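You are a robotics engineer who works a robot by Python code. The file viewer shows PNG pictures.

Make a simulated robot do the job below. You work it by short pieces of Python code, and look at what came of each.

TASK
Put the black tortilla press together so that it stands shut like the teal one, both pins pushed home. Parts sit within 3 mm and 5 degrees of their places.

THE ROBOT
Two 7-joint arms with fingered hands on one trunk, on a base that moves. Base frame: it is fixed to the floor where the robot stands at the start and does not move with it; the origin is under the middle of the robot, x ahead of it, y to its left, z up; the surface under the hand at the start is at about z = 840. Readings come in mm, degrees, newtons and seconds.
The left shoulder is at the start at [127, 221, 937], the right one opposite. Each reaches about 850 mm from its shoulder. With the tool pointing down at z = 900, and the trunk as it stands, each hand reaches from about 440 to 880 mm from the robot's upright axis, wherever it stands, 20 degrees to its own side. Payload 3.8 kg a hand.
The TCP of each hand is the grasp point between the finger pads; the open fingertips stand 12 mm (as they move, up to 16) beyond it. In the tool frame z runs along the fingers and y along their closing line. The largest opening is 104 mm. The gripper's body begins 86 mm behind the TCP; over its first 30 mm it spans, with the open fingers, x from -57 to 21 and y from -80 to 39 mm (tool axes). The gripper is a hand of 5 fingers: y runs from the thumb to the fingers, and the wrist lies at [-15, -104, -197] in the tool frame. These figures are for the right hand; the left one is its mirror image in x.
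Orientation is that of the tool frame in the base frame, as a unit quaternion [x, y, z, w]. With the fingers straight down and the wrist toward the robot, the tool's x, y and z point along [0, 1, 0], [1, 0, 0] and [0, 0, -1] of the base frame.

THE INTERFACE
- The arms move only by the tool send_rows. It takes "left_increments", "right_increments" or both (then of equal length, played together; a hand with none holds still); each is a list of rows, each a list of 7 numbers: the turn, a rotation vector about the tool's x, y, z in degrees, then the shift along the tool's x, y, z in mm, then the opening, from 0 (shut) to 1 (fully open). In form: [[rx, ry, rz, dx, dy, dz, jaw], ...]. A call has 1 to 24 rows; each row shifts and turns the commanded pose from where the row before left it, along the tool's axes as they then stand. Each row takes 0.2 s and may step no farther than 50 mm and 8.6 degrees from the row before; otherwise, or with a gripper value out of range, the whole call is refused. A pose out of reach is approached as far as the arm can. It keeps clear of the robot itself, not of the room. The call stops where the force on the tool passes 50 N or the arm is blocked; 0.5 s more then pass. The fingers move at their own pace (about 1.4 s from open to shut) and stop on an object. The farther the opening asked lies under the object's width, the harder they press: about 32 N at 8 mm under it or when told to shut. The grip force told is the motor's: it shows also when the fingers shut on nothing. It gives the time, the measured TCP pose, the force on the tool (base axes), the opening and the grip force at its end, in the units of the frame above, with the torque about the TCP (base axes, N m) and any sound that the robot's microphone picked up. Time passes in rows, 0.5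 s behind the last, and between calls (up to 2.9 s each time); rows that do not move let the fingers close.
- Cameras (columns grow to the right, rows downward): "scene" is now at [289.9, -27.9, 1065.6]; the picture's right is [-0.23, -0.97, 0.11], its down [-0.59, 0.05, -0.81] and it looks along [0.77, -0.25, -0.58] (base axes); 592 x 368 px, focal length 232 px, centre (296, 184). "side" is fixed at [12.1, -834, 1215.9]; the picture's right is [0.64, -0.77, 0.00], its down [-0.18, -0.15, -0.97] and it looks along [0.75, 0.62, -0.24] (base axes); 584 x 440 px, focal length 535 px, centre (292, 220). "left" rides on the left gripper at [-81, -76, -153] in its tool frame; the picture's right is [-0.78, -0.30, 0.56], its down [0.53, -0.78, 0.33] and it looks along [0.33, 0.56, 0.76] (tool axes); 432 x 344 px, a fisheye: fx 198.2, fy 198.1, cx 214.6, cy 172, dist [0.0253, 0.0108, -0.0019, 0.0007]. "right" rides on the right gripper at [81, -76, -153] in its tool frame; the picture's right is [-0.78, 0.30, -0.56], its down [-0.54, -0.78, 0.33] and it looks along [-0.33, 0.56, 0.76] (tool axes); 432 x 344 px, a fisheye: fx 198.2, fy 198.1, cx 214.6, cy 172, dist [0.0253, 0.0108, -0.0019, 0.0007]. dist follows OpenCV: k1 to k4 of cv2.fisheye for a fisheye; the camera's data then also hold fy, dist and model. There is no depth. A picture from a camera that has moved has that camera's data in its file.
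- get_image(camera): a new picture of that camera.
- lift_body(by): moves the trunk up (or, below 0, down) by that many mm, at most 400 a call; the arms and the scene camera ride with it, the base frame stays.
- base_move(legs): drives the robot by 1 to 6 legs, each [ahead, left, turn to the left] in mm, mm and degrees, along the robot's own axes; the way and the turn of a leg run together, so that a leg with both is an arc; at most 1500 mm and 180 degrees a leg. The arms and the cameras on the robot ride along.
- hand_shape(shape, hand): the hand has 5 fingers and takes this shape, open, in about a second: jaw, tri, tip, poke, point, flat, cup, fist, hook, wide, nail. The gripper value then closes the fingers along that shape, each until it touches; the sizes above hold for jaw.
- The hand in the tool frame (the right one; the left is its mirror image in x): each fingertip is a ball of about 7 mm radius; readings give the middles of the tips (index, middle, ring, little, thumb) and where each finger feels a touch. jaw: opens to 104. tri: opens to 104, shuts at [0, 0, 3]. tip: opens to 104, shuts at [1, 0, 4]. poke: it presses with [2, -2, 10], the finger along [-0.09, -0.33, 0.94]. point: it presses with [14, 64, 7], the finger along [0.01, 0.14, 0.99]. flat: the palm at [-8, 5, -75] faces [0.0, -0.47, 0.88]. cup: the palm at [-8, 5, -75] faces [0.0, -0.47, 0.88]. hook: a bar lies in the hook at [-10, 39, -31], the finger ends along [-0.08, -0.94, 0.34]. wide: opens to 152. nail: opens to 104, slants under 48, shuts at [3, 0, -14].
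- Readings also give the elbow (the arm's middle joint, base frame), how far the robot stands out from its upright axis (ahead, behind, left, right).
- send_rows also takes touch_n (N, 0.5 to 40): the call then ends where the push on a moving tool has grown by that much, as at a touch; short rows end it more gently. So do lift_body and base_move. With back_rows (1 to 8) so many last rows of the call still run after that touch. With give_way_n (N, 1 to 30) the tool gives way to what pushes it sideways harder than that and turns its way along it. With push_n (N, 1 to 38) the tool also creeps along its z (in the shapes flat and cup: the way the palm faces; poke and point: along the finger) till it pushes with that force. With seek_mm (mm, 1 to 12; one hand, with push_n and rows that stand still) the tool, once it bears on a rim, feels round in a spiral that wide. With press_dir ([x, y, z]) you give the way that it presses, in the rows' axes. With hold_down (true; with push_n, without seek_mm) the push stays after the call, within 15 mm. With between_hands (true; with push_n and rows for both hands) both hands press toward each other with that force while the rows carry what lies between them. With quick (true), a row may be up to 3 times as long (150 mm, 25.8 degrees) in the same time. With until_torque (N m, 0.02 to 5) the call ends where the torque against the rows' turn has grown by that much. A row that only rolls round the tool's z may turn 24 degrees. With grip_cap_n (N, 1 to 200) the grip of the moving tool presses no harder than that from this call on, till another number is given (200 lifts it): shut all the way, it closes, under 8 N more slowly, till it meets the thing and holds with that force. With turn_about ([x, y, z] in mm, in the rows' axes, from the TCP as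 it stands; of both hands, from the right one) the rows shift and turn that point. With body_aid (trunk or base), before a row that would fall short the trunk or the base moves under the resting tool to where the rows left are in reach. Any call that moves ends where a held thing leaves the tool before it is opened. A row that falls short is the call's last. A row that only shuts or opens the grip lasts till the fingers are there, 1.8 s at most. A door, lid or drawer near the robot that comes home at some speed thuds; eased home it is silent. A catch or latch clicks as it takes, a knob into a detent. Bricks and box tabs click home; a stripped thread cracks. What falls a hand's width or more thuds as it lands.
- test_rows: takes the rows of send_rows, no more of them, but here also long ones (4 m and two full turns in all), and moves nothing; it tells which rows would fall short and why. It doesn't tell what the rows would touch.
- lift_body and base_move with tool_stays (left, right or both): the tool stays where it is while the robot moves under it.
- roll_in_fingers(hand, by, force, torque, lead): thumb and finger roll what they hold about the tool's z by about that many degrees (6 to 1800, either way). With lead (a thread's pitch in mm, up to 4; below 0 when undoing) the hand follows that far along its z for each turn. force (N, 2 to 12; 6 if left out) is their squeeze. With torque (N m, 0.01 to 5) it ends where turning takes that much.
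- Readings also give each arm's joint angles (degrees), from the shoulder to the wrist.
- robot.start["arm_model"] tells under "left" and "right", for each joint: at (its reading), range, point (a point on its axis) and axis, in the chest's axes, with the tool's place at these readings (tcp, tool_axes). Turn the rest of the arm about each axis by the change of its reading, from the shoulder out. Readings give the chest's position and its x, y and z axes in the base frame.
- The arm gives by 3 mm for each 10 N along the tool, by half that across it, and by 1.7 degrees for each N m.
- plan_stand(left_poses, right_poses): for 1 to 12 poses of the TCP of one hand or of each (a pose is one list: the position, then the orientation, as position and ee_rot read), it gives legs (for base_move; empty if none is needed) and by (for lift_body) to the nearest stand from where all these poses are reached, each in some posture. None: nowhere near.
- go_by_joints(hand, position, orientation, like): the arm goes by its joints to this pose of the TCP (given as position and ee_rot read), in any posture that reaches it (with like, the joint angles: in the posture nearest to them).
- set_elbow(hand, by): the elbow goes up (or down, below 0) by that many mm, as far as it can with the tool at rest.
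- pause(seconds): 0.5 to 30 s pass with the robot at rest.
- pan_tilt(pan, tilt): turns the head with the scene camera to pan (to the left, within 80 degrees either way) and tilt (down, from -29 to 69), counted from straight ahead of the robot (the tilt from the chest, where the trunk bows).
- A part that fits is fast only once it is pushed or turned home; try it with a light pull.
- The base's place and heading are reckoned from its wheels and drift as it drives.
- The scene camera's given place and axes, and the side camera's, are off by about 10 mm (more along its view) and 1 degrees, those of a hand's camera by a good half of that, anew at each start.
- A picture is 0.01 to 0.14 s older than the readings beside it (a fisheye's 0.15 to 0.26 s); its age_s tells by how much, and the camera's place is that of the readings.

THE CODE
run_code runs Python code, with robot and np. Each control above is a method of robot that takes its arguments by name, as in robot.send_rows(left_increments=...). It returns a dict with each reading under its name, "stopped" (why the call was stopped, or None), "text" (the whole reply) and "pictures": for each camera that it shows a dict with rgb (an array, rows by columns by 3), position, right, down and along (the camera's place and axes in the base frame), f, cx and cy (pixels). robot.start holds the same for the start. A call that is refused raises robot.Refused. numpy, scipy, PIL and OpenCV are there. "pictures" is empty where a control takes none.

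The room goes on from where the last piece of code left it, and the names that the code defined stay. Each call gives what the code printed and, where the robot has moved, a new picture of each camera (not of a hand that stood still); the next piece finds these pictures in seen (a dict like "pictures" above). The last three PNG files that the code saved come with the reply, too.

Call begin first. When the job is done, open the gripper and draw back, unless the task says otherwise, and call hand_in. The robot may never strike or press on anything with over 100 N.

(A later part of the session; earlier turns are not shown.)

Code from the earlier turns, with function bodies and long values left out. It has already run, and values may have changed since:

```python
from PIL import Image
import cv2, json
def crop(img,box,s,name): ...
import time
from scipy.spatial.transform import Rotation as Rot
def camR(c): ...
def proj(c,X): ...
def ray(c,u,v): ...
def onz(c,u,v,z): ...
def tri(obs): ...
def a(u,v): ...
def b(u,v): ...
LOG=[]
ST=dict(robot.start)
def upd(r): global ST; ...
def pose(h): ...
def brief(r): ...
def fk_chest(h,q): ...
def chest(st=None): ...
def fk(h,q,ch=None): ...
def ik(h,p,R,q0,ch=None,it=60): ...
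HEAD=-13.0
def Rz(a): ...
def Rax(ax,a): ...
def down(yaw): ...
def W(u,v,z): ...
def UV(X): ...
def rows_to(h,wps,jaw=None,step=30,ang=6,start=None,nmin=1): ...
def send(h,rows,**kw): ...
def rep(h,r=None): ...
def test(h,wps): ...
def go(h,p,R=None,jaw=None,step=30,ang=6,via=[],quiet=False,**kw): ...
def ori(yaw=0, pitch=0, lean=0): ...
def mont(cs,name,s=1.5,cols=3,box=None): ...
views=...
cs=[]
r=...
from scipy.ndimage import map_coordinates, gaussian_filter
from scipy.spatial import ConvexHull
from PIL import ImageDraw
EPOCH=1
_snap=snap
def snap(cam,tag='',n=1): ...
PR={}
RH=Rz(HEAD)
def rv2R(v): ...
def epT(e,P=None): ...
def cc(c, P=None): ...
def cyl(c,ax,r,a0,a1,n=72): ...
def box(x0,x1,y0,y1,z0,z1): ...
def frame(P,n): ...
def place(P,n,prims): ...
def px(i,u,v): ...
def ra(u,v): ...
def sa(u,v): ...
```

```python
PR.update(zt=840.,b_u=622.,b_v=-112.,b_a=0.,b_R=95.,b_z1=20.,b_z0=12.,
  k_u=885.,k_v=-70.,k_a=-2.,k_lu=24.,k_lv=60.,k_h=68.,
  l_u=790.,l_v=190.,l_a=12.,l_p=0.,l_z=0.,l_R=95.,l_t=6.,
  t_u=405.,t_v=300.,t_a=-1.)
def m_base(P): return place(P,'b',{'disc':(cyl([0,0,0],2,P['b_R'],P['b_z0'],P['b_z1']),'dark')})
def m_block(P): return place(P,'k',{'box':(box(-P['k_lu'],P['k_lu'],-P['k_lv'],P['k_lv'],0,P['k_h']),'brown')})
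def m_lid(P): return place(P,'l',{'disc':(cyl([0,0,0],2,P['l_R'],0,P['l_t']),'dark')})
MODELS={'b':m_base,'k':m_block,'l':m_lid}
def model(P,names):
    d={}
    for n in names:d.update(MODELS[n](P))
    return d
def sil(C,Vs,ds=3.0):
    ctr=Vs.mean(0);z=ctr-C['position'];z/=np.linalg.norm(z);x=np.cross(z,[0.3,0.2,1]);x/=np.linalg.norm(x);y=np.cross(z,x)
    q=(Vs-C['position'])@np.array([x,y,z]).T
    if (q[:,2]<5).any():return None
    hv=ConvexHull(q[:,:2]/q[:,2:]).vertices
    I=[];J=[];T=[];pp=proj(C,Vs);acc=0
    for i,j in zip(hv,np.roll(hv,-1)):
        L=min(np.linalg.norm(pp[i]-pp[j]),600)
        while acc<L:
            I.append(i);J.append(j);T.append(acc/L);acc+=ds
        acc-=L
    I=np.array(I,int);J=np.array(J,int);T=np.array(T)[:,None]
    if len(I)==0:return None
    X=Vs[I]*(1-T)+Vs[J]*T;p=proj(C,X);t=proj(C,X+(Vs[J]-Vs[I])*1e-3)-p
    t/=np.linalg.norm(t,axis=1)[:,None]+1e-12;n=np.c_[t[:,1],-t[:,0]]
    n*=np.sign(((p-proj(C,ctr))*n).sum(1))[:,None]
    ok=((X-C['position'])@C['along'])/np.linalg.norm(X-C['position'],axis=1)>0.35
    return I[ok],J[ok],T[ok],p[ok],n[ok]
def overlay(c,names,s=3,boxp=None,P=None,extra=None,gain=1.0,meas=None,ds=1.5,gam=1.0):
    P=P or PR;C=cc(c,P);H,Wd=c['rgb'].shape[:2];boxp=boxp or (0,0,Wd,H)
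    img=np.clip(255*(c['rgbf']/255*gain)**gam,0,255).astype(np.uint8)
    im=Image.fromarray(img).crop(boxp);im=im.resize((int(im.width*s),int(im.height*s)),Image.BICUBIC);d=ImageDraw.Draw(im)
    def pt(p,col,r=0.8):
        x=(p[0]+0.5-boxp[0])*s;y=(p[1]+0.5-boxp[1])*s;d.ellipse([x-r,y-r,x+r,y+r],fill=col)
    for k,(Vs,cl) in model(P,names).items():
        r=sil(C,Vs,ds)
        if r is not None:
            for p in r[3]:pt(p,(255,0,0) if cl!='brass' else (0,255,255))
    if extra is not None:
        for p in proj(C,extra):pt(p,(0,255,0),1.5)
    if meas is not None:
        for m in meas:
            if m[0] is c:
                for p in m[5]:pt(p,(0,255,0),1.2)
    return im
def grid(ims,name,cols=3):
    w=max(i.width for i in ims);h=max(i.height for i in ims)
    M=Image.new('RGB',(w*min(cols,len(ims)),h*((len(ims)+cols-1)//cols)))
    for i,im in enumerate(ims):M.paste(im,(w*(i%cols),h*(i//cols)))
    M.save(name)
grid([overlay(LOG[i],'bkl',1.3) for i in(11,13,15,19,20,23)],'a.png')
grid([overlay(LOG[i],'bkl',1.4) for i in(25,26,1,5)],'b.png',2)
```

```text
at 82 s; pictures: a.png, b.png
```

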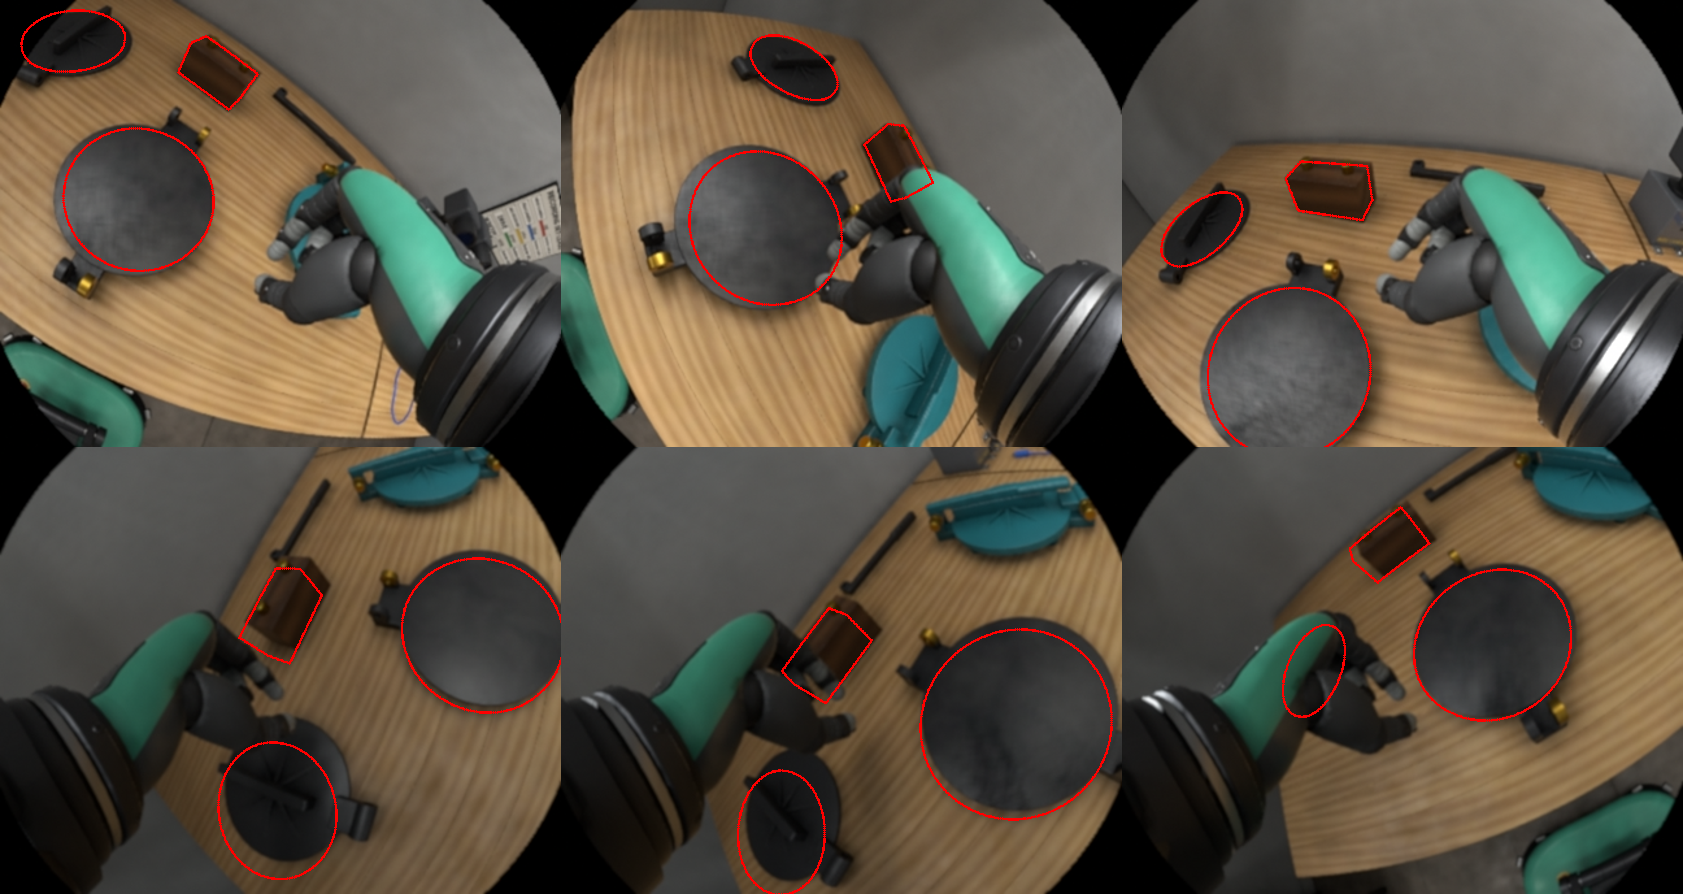

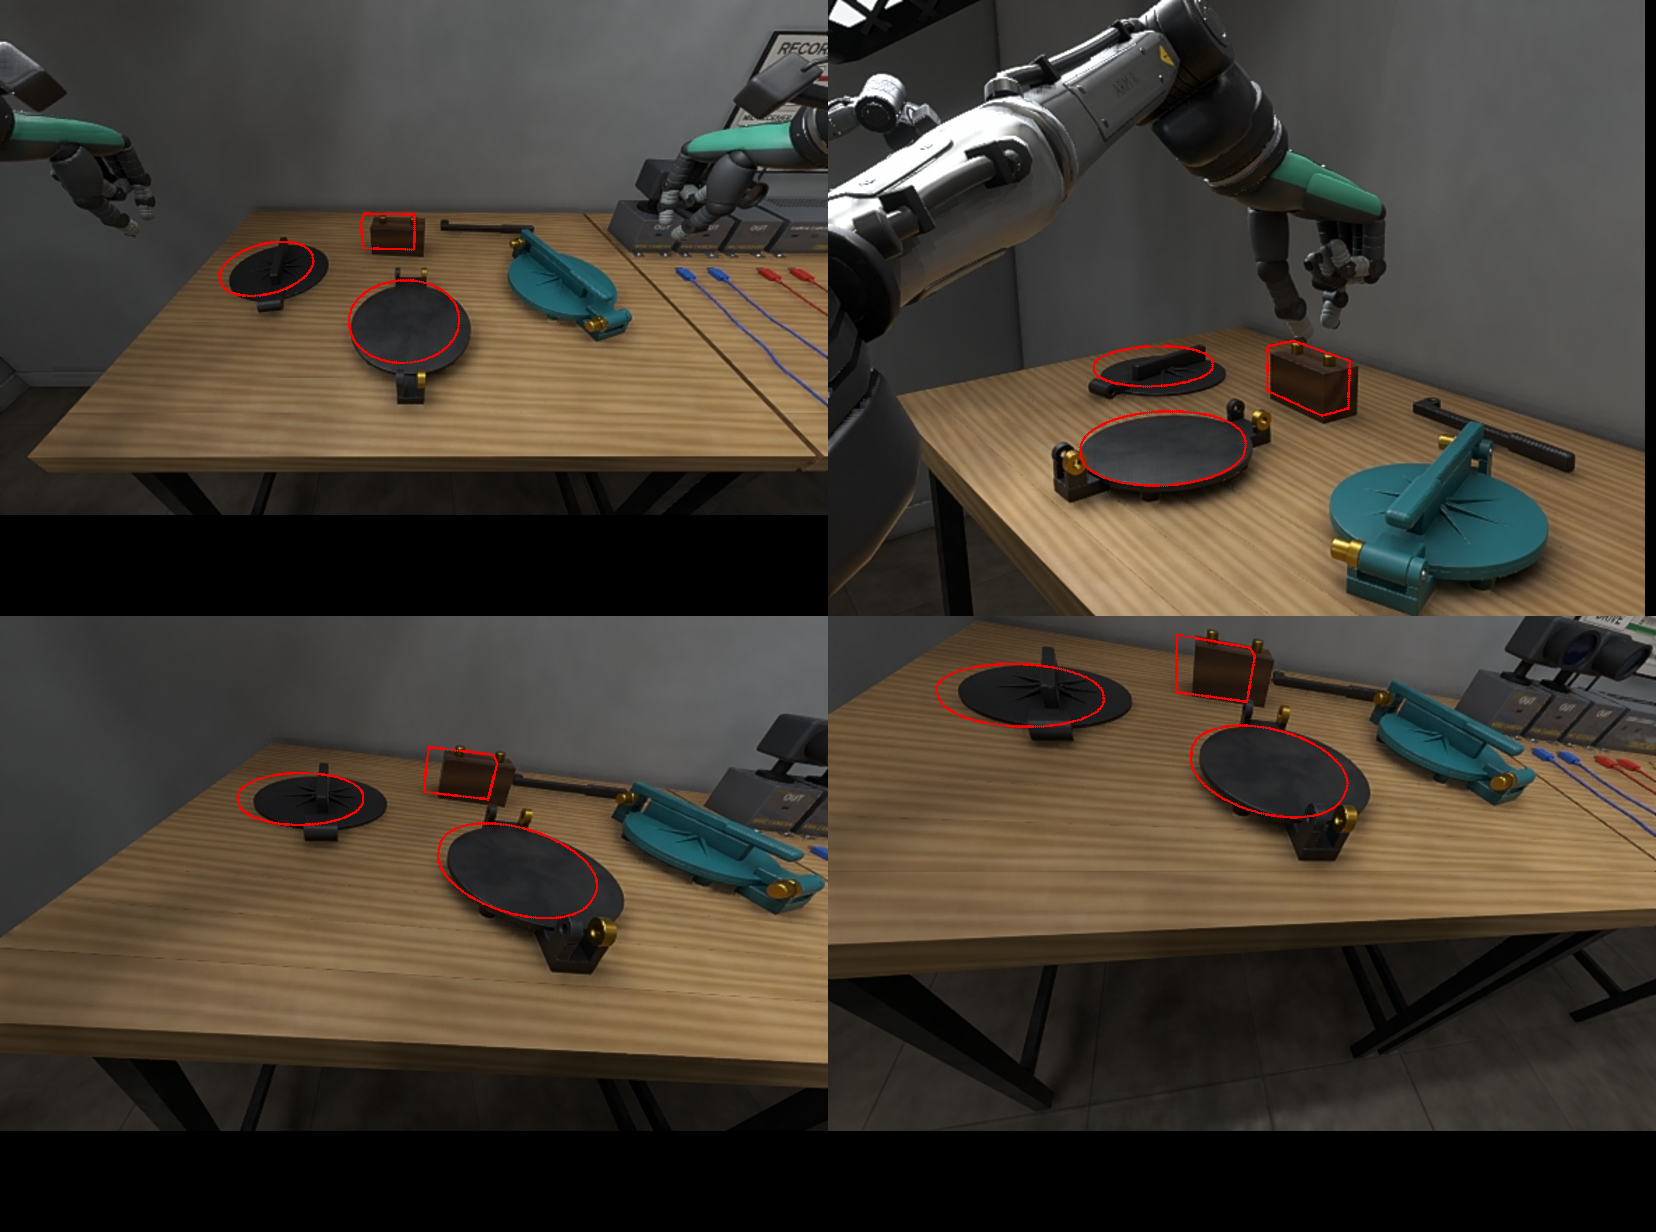

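```python
HP=np.array([(200,195),(228,156),(258,124),(282,122),(324,148),(374,200),(440,196),(440,350),(314,350),(314,294),(288,244),(232,256),(190,232),(190,206)])
def mkmask(poly):
    m=np.zeros((344,432),np.uint8);cv2.fillPoly(m,[np.array(poly,np.int32)],1);m=cv2.dilate(m,np.ones((5,5),np.uint8))
    yy,xx=np.mgrid[:344,:432];m[np.hypot(xx-214.6,yy-172)>222]=1;return m
MASK={'right':mkmask(HP),'left':mkmask(np.c_[429-HP[:,0],HP[:,1]-2])}
def samp(img,p):
    sh=p.shape[:-1];q=p.reshape(-1,2)
    return np.stack([map_coordinates(img[...,k],[q[:,1],q[:,0]],order=1,mode='nearest') for k in range(3)],-1).reshape(*sh,3)
def iswood(x):
    r,g,b=x[...,0]+1e-3,x[...,1],x[...,2]
    return (r>45)&(g/r>0.66)&(g/r<0.86)&(b/r>0.34)&(b/r<0.68)
def isdark(x):
    r,g,b=x[...,0]+1e-3,x[...,1],x[...,2];return (r-b<0.2*r+6)&(g-r<12)
def isbrown(x):
    r,g,b=x[...,0]+1e-3,x[...,1],x[...,2];return (g/r<0.78)&(r>18)
def isteal(x): return (x[...,1]-x[...,0]>15)
def isbrass(x):
    r,g,b=x[...,0]+1e-3,x[...,1],x[...,2];return (b/r<0.36)&(r>35)&(g/r>0.58)
def measure(c,names,rng,P=None,ds=3.0,only=None):
    P=P or PR;C=cc(c,P);out=[];H,Wd=c['rgb'].shape[:2];hand=c['cam'] in MASK
    off=2.5 if hand else 1.6
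    for k,(Vs,cl) in model(P,names).items():
        if only and not any(k.startswith(o) for o in only):continue
        if cl=='none':continue
        r=sil(C,Vs,ds)
        if r is None:continue
        I,J,T,p,n=r
        if len(I)==0:continue
        s=np.arange(-rng-off-1,rng+off+1.01,0.25);pr=samp(c['rgbf'],p[:,None]+s[None,:,None]*n[:,None])
        if cl=='brass': f=-(0.5*pr[...,0]+0.5*pr[...,1]-1.75*pr[...,2])
        elif cl=='brown': f=pr[...,1]
        else: f=pr[...,0]
        from scipy.ndimage import gaussian_filter1d
        g=gaussian_filter1d(f,2.4 if hand else 2.0,axis=1,order=1)*4
        o=int(off*4);ins=np.roll(pr,o,1);ous=np.roll(pr,-o,1)
        if cl=='dark':ok=isdark(ins)&iswood(ous)
        elif cl=='brown':ok=isbrown(ins)&iswood(ous)&(ins[...,1]<0.75*ous[...,1])
        elif cl=='teal':ok=isteal(ins)&iswood(ous)
        elif cl=='brass':ok=isbrass(ins)&~isbrass(ous)
        ok&=(np.abs(s)<=rng)[None]&(g>=np.roll(g,1,1))&(g>np.roll(g,-1,1))&(g>4)
        sc=np.where(ok,g,0);b=sc.argmax(1);ii=np.arange(len(b));good=sc[ii,b]>0
        b=np.clip(b,1,len(s)-2);y0,y1,y2=g[ii,b-1],g[ii,b],g[ii,b+1]
        d=s[b]+0.25*0.5*(y0-y2)/np.minimum(y0-2*y1+y2,-1e-9)
        m=p+np.where(good,d,0)[:,None]*n
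        good&=(m[:,0]>3)&(m[:,0]<Wd-4)&(m[:,1]>3)&(m[:,1]<H-4)
        mk=c.get('mask',MASK.get(c['cam']))
        if mk is not None: good&=mk[np.clip(m[:,1].astype(int),0,H-1),np.clip(m[:,0].astype(int),0,Wd-1)]==0
        if good.sum()>0:out.append((c,k,I[good],J[good],T[good],m[good],n[good]))
    return out
def resid(P,meas,names):
    M=model(P,names);Cs={};out=[]
    for c,k,I,J,T,m,n in meas:
        if c['id'] not in Cs:Cs[c['id']]=cc(c,P)
        Vs=M[k][0];p=proj(Cs[c['id']],Vs[I]*(1-T)+Vs[J]*T)
        out.append(((p-m)*n).sum(1)+(P[c['cam']+'_bias'] if M[k][1]!='brass' else 0))
    return out
def fit(views,names,free,rngs=(3,2,1.5),prior={},only=None,pts=None,ds=3.0,show=True):
    x00=np.array([PR[k] for k in free])
    for rng in rngs:
        meas=sum([measure(c,names,rng,only=only,ds=ds) for c in views],[])
        def fun(x):
            P=dict(PR);P.update(zip(free,x));r=resid(P,meas,names)
            if pts: r=r+[pts(P)]
            return np.concatenate(r) if r else np.zeros(0)
        x=np.array([PR[k] for k in free]);
        mu=np.array([prior[k][0] if k in prior else x00[i] for i,k in enumerate(free)]);sg=np.array([prior[k][1] if k in prior else 20. for k in free])
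        r=fun(x);Jm=np.array([(fun(x+1e-3*e)-r)/1e-3 for e in np.eye(len(x))]).T
        dx=np.zeros(len(x));sc=max(0.3,rng/5)
        for it in range(15):
            rr=r+Jm@dx;w=1/(1+(rr/sc)**2)/0.5**2
            A=Jm.T@(Jm*w[:,None])+np.diag(1/sg**2);dx=-np.linalg.solve(A,Jm.T@(w*r)+(x-mu)/sg**2)
        PR.update(zip(free,map(float,x+dx)))
    r=fun(x+dx);sd=np.sqrt(np.diag(np.linalg.inv(A)))
    if show:
        print('n',len(r),'mad',np.median(np.abs(r)).round(3))
        print('  '.join('%s=%.2f(%.2f)'%(k,PR[k],s) for k,s in zip(free,sd) if not k.startswith('v')))
    return meas
def perview(meas,names):
    rs=resid(PR,meas,names);d={}
    for m,r in zip(meas,rs):d.setdefault((m[0]['id'],m[0]['cam']),[]).extend(r)
    print({k:(len(v),round(float(np.median(np.abs(v))),2)) for k,v in d.items()})
CAMP=[c+'_'+k for c in('left','right','scene','side') for k in('tx','ty','tz','rx','ry','rz')]
PRI={k:(0,(10 if k[0]=='s' else 6) if k[-2]=='t' else 1) for k in CAMP}
PRI.update({c+'_bias':(0,0.3) for c in('left','right','scene','side')})
PRI.update(zt=(840,5),ep0_x=(0,5),ep0_y=(0,5),ep0_a=(0,1))
VW=[LOG[i] for i in [1,4,5,6,2,3,7]+list(range(11,28))]
LOG[2]['mask']=LOG[3]['mask']=None
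t0=time.time()
PR.update(b_u=612.,b_v=-118.,b_R=100.,l_u=785.,l_v=178.,k_v=-80.,k_h=72.)
free=CAMP+['zt','b_u','b_v','b_R','b_z1','k_u','k_v','k_a','k_lu','k_lv','k_h','l_u','l_v','l_R','ep0_x','ep0_y','ep0_a']
meas=fit(VW,'bkl',free,(12,10,8,6,4,3,2),PRI);perview(meas,'bkl');print(time.time()-t0)
grid([overlay(LOG[i],'bkl',1.3,meas=meas) for i in(11,13,15,19,20,23)],'a.png')
grid([overlay(LOG[i],'bkl',1.4,meas=meas) for i in(25,26,1,5)],'b.png',2)
```

```text
n 4086 mad 0.254
left_tx=0.21(0.15)  left_ty=6.11(0.19)  left_tz=-8.63(0.13)  left_rx=-0.53(0.03)  left_ry=-0.04(0.03)  left_rz=-0.08(0.02)  right_tx=7.15(0.16)  right_ty=2.58(0.18)  right_tz=4.30(0.15)  right_rx=-0.68(0.02)  right_ry=-0.53(0.02)  right_rz=-0.02(0.02)  scene_tx=-10.02(0.41)  scene_ty=1.96(0.30)  scene_tz=12.76(0.17)  scene_rx=0.96(0.03)  scene_ry=-0.09(0.04)  scene_rz=-0.88(0.02)  side_tx=-5.62(2.15)  side_ty=6.01(1.34)  side_tz=-11.72(1.62)  side_rx=0.71(0.07)  side_ry=-0.06(0.11)  side_rz=0.29(0.07)  zt=840.72(0.15)  b_u=615.05(0.09)  b_v=-115.60(0.09)  b_R=100.42(0.06)  b_z1=19.76(0.15)  k_u=875.79(0.19)  k_v=-83.39(0.12)  k_a=-3.56(0.12)  k_lu=29.37(0.15)  k_lv=59.51(0.07)  k_h=69.10(0.20)  l_u=782.74(0.16)  l_v=164.35(0.17)  l_R=98.36(0.08)  ep0_x=0.20(0.17)  ep0_y=-0.35(0.15)  ep0_a=-0.12(0.04)
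{(1, 'scene'): (150, 0.19), (4, 'scene'): (163, 0.22), (5, 'scene'): (162, 0.23), (6, 'scene'): (139, 0.2), (2, 'right'): (167, 0.15), (3, 'left'): (169, 0.21), (7, 'right'): (115, 0.24), (11, 'right'): (203, 0.29), (12, 'right'): (190, 0.43), (13, 'right'): (178, 0.18), (14, 'right'): (237, 0.23), (15, 'right'): (218, 0.34), (16, 'right'): (162, 0.35), (17, 'right'): (126, 0.31), (18, 'left'): (188, 0.26), (19, 'left'): (235, 0.32), (20, 'left'): (218, 0.87), (21, 'left'): (150, 0.64), (22, 'left'): (122, 0.19), (23, 'left'): (161, 0.27), (24, 'left'): (171, 0.14), (25, 'scene'): (154, 0.17), (26, 'side'): (143, 0.16), (27, 'left'): (165, 0.25)}
5.0746283531188965
at 82 s; pictures: a.png, b.png
```

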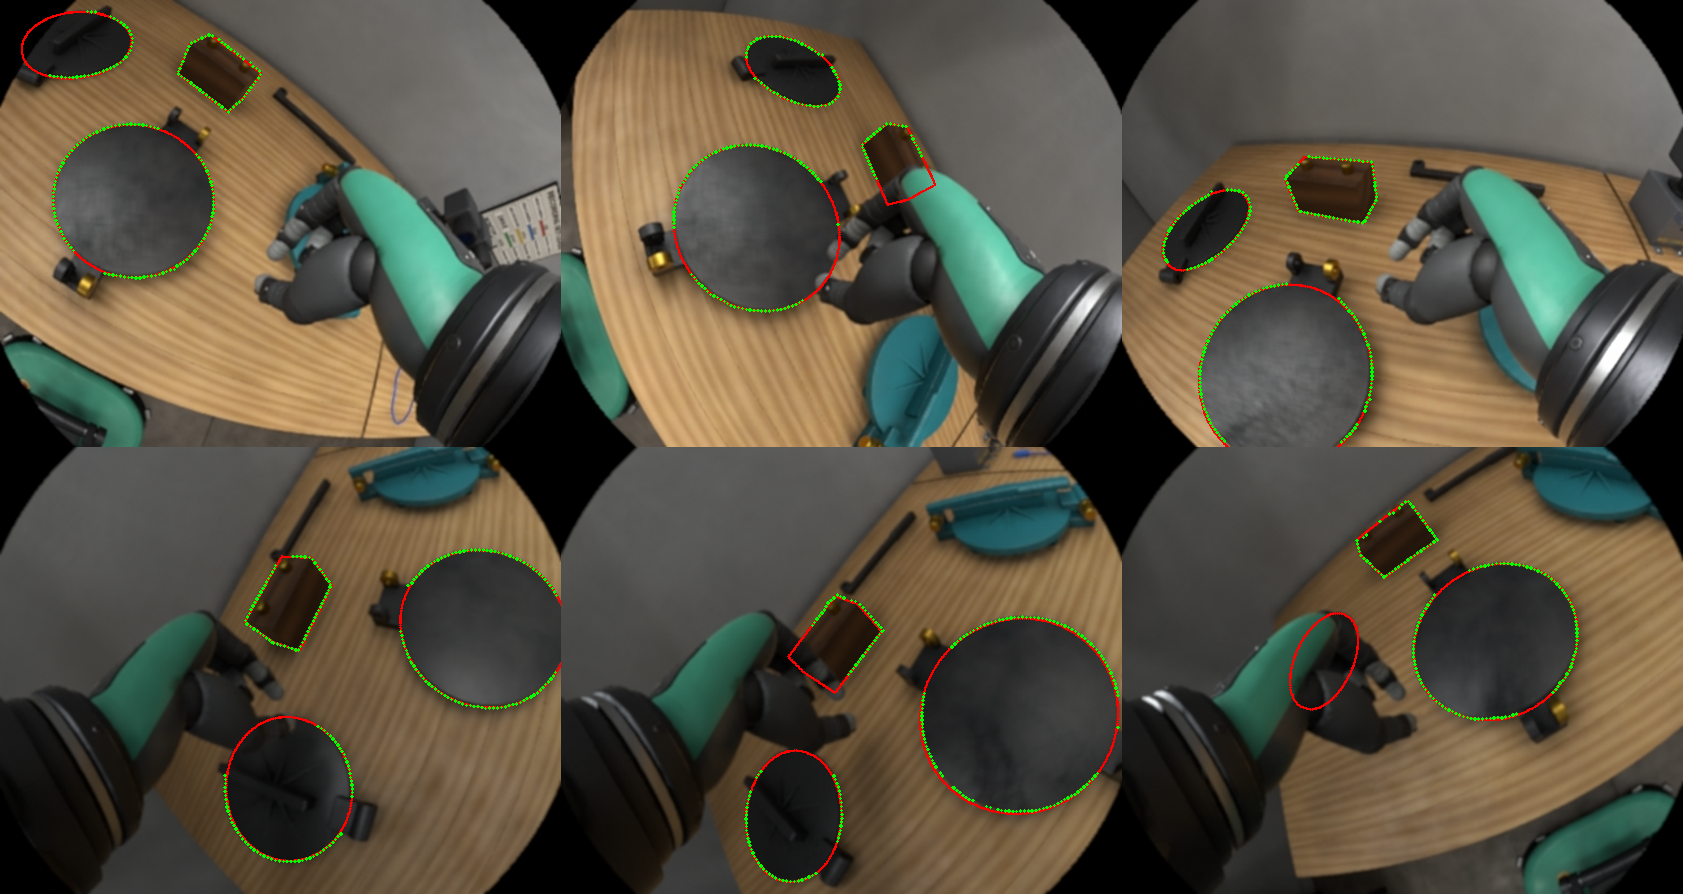

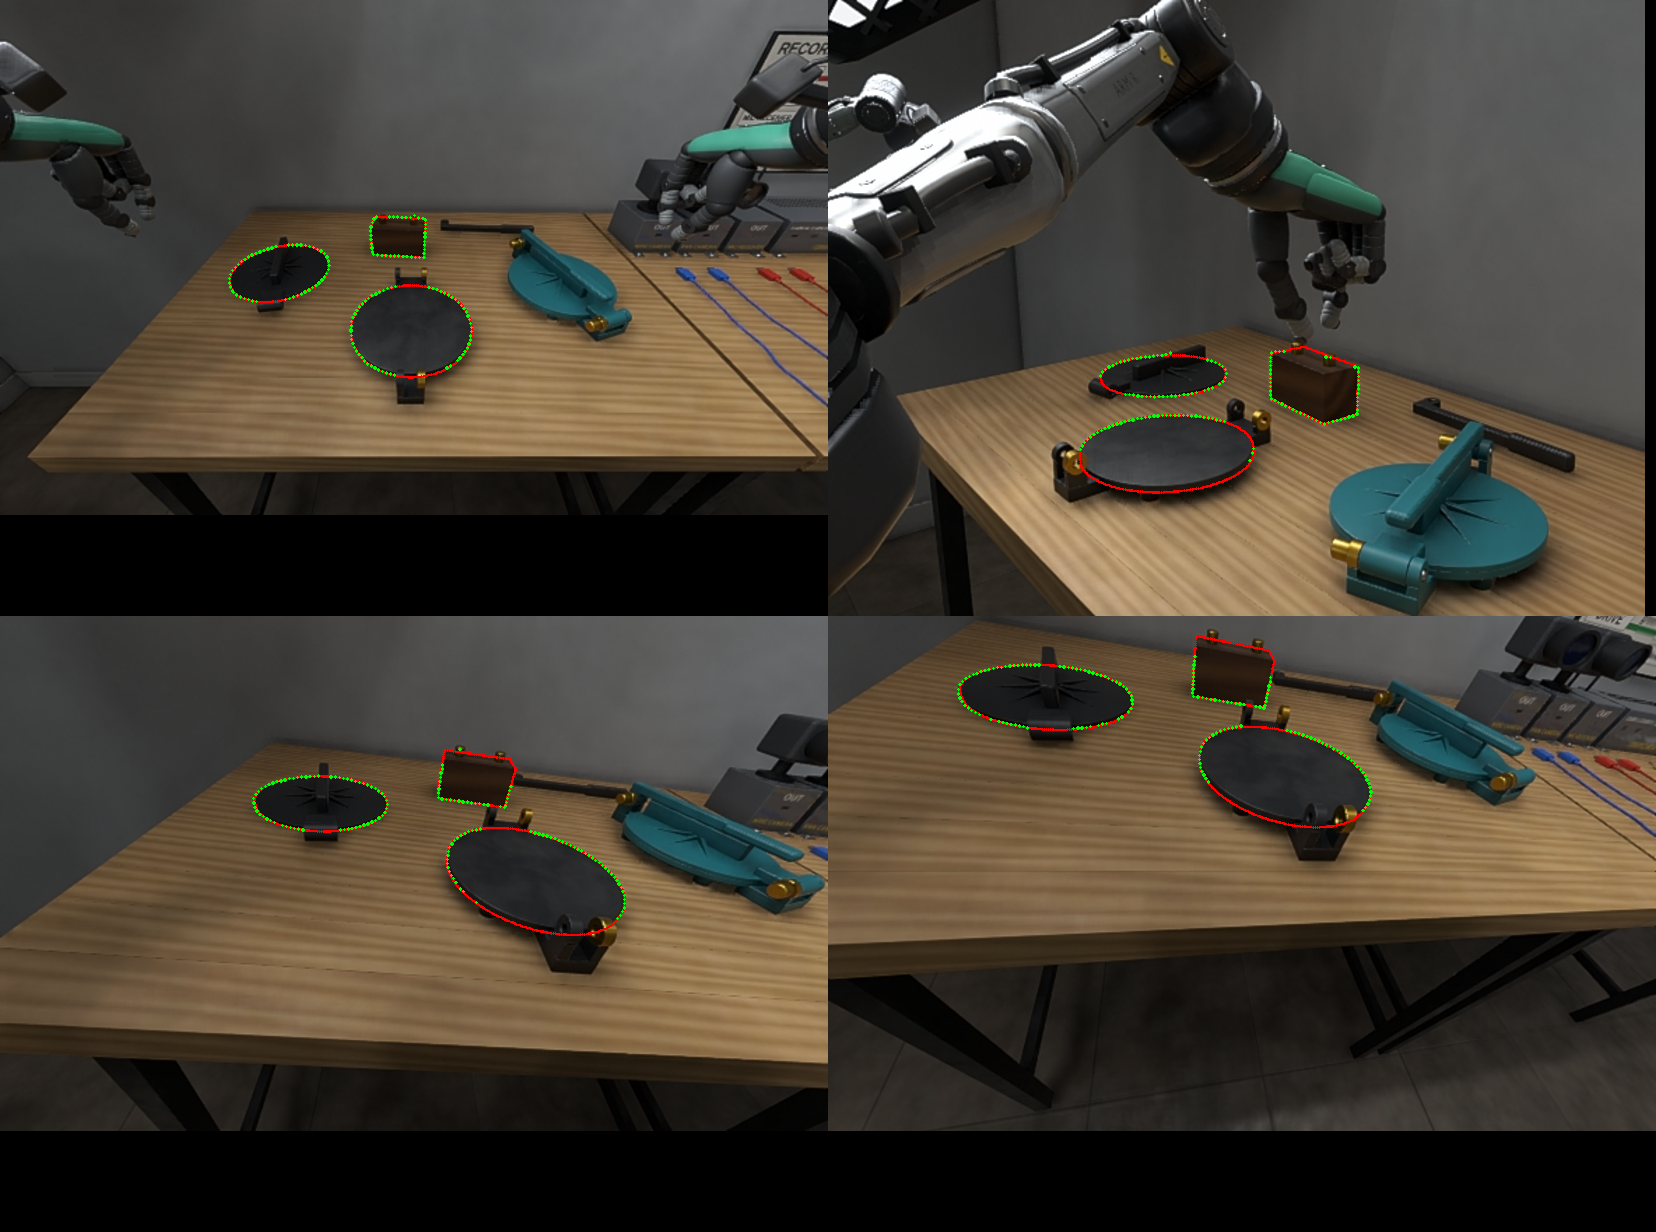

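```python
def zoom(c,X,half,size=480,names='',gam=0.7,extra=None,ds=1.0,gain=1.0):
    C=cc(c);p=proj(C,X)[0];e=np.linalg.norm(np.array(X)-C['position']);hp=max(4,int(round(half*C['f']/e)))
    b=(int(p[0])-hp,int(p[1])-hp,int(p[0])+hp,int(p[1])+hp)
    im=overlay(c,names,size/(2*hp),b,gam=gam,extra=extra,ds=ds,gain=gain)
    ImageDraw.Draw(im).text((3,3),'%d %s box %s s=%.2f'%(c['id'],c['cam'],b[:2],size/(2*hp)),fill=(255,255,0));return im
grid([zoom(LOG[i],[490,-116,868],45) for i in(0,1,4,5,13,22)],'a.png')
grid([zoom(LOG[i],[740,-113,868],45) for i in(0,5,14,17,21,24)],'b.png')
grid([zoom(LOG[0],[600,-440,868],60),zoom(LOG[0],[830,-370,880],60),zoom(LOG[5],[830,-370,880],60),zoom(LOG[20],[830,-370,880],70),zoom(LOG[0],[660,140,850],60),zoom(LOG[0],[990,-220,850],60)],'c.png')
```

```text
at 82 s; pictures: a.png, b.png, c.png
```

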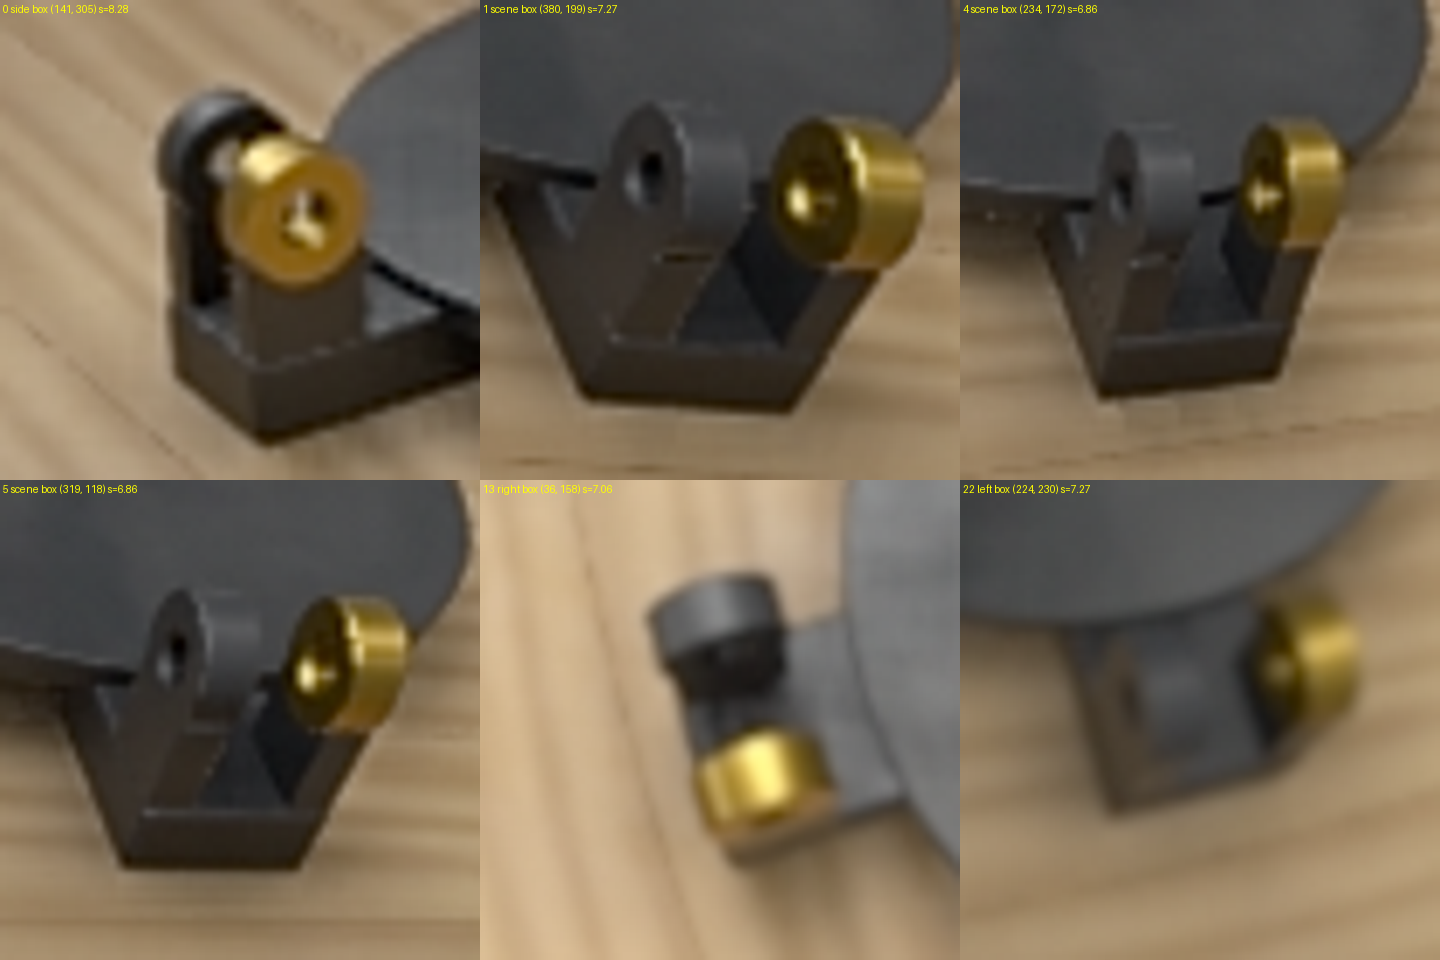

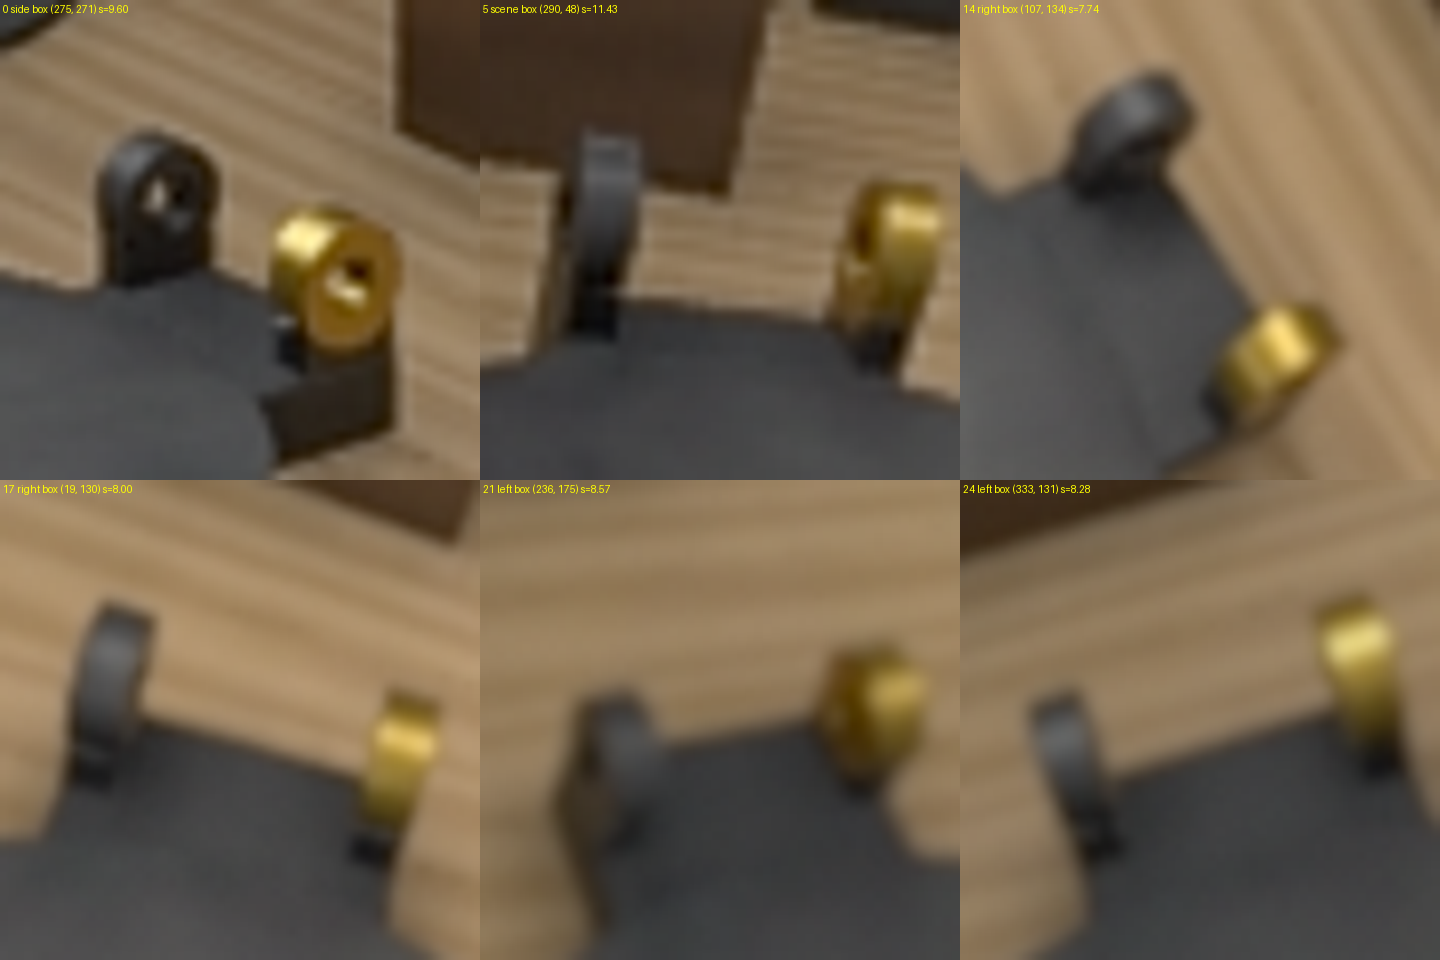

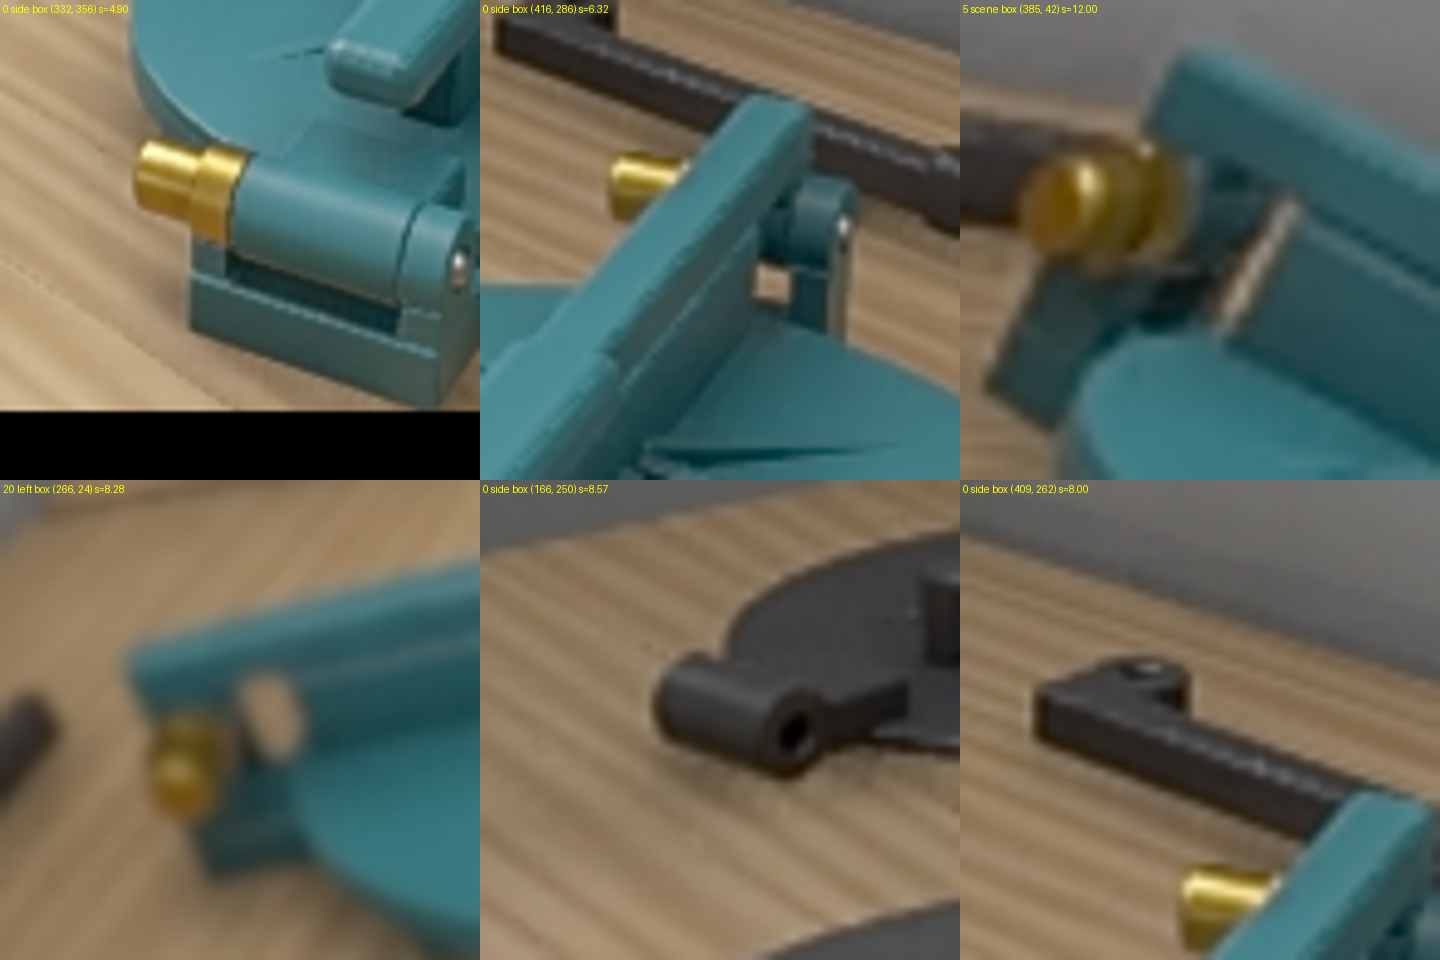

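```python
PR.update(b_a=0.5,xn=122.,zn=40.,re=11.,ni=9.,no=19.,hp=16.,xf=122.,zf=32.,fi=22.,fo=31.,pw=10.,
 l_a=193.,l_t=4.,zk=11.,rk=10.5,wk=21.,r0=97.,r1=65.,rw=7.,rh=33.,nh=14.,nw=18.,
 e_u=975.,e_v=-205.,e_a=-102.,e_r=90.,e_z=8.,e_p=0.,er=10.,ew=8.,eb0=12.,eb1=27.,eL1=140.,eL2=215.,eh0=10.,eh1=29.,ehw=10.,
 p1_u=878.,p1_v=-48.,p2_u=874.,p2_v=-118.,ph=15.,pr=8.,
 T_u=715.,T_v=-420.,T_a=195.)
def prims_base(P,col='dark'):
    d={'disc':(cyl([0,0,0],2,P['b_R'],P['b_z0'],P['b_z1']),col)}
    for s,x,z,i,o in(('n',-P['xn'],P['zn'],P['ni'],P['no']),('f',P['xf'],P['zf'],P['fi'],P['fo'])):
        sg=np.sign(x)
        d[s+'ped']=(box(sg*90,x+sg*P['pw'],-o,o,0,P['hp']),col)
        d[s+'earL']=(cyl([x,0,z],1,P['re'],i,o,32),col);d[s+'earR']=(cyl([x,0,z],1,P['re'],-o,-i,32),'brass')
        d[s+'postL']=(box(x-P['pw'],x+P['pw'],i,o,P['hp'],z-4),col);d[s+'postR']=(box(x-P['pw'],x+P['pw'],-o,-i,P['hp'],z-9),col)
    return d
def prims_lid(P,col='dark'):
    return {'disc':(cyl([0,0,0],2,P['l_R'],0,P['l_t']),col),'kn':(cyl([P['xk'],0,P['zk']],1,P['rk'],-P['wk'],P['wk'],32),col),
      'neck':(box(85,P['xk']-5,-P['nw'],P['nw'],3,P['nh']),col),'rib':(box(-P['r0'],P['r1'],-P['rw'],P['rw'],P['l_t'],P['rh']),col)}
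def rbox(x0,x1,y0,y1,z0,z1,c=2.):
    return np.r_[box(x0,x1,y0+c,y1-c,z0+c,z1-c),box(x0+c,x1-c,y0,y1,z0+c,z1-c),box(x0+c,x1-c,y0+c,y1-c,z0,z1)]
def prims_lever(P,col='dark'):
    return {'kn':(np.r_[cyl([0,0,0],1,P['er'],-P['ew'],P['ew'],32),box(-P['er'],P['er'],-P['ew'],P['ew'],P['eb0'],P['eb1']-1)],col),
      'bar':(rbox(-P['er'],P['eL1'],-P['ew'],P['ew'],P['eb0'],P['eb1'],1.),col),'handle':(rbox(P['eL1'],P['eL2'],-P['ehw'],P['ehw'],P['eh0'],P['eh1'],2.5),col)}
PR['xk']=122.
MODELS['b']=lambda P:place(P,'b',prims_base(P))
MODELS['l']=lambda P:place(P,'l',prims_lid(P))
MODELS['e']=lambda P:place(P,'e',prims_lever(P))
def m_pins(P):
    z=P['zt']+P['k_h'];return {'p.%d'%i:(cyl([P['p%d_u'%i],P['p%d_v'%i],z],2,P['pr'],0,P['ph'],24),'brass') for i in(1,2)}
MODELS['p']=m_pins
def m_teal(P):
    d={'b'+k:v for k,v in prims_base(P,'teal').items()}
    d.update({'l'+k:(v[0]+[P['xf']-P['xk'],0,P['zf']-P['zk']],v[1]) for k,v in prims_lid(P,'teal').items()})
    Rp=rv2R([0,P['Te_p'],0])
    d.update({'e'+k:(v[0]@Rp.T+[-P['xn'],0,P['zn']],v[1]) for k,v in prims_lever(P,'teal').items()})
    d['pn']=(cyl([-P['xn'],0,P['zn']],1,P['pr'],-P['no']-P['Tph'],-P['no'],24),'brass')
    d['pf']=(cyl([P['xf'],0,P['zf']],1,P['pr'],-P['fo']-P['Tph'],-P['fo'],24),'brass')
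    return place(P,'T',d)
PR['Te_p']=0.;PR['Tph']=15.
MODELS['T']=m_teal
im=[overlay(LOG[0],'blepT',3.5,(140,220,560,440),gam=0.8)];grid(im,'a.png')
grid([overlay(LOG[i],'blepT',2.0,gam=0.8) for i in(14,17,20,19)],'b.png',2)
```

```text
at 82 s; pictures: a.png, b.png
```

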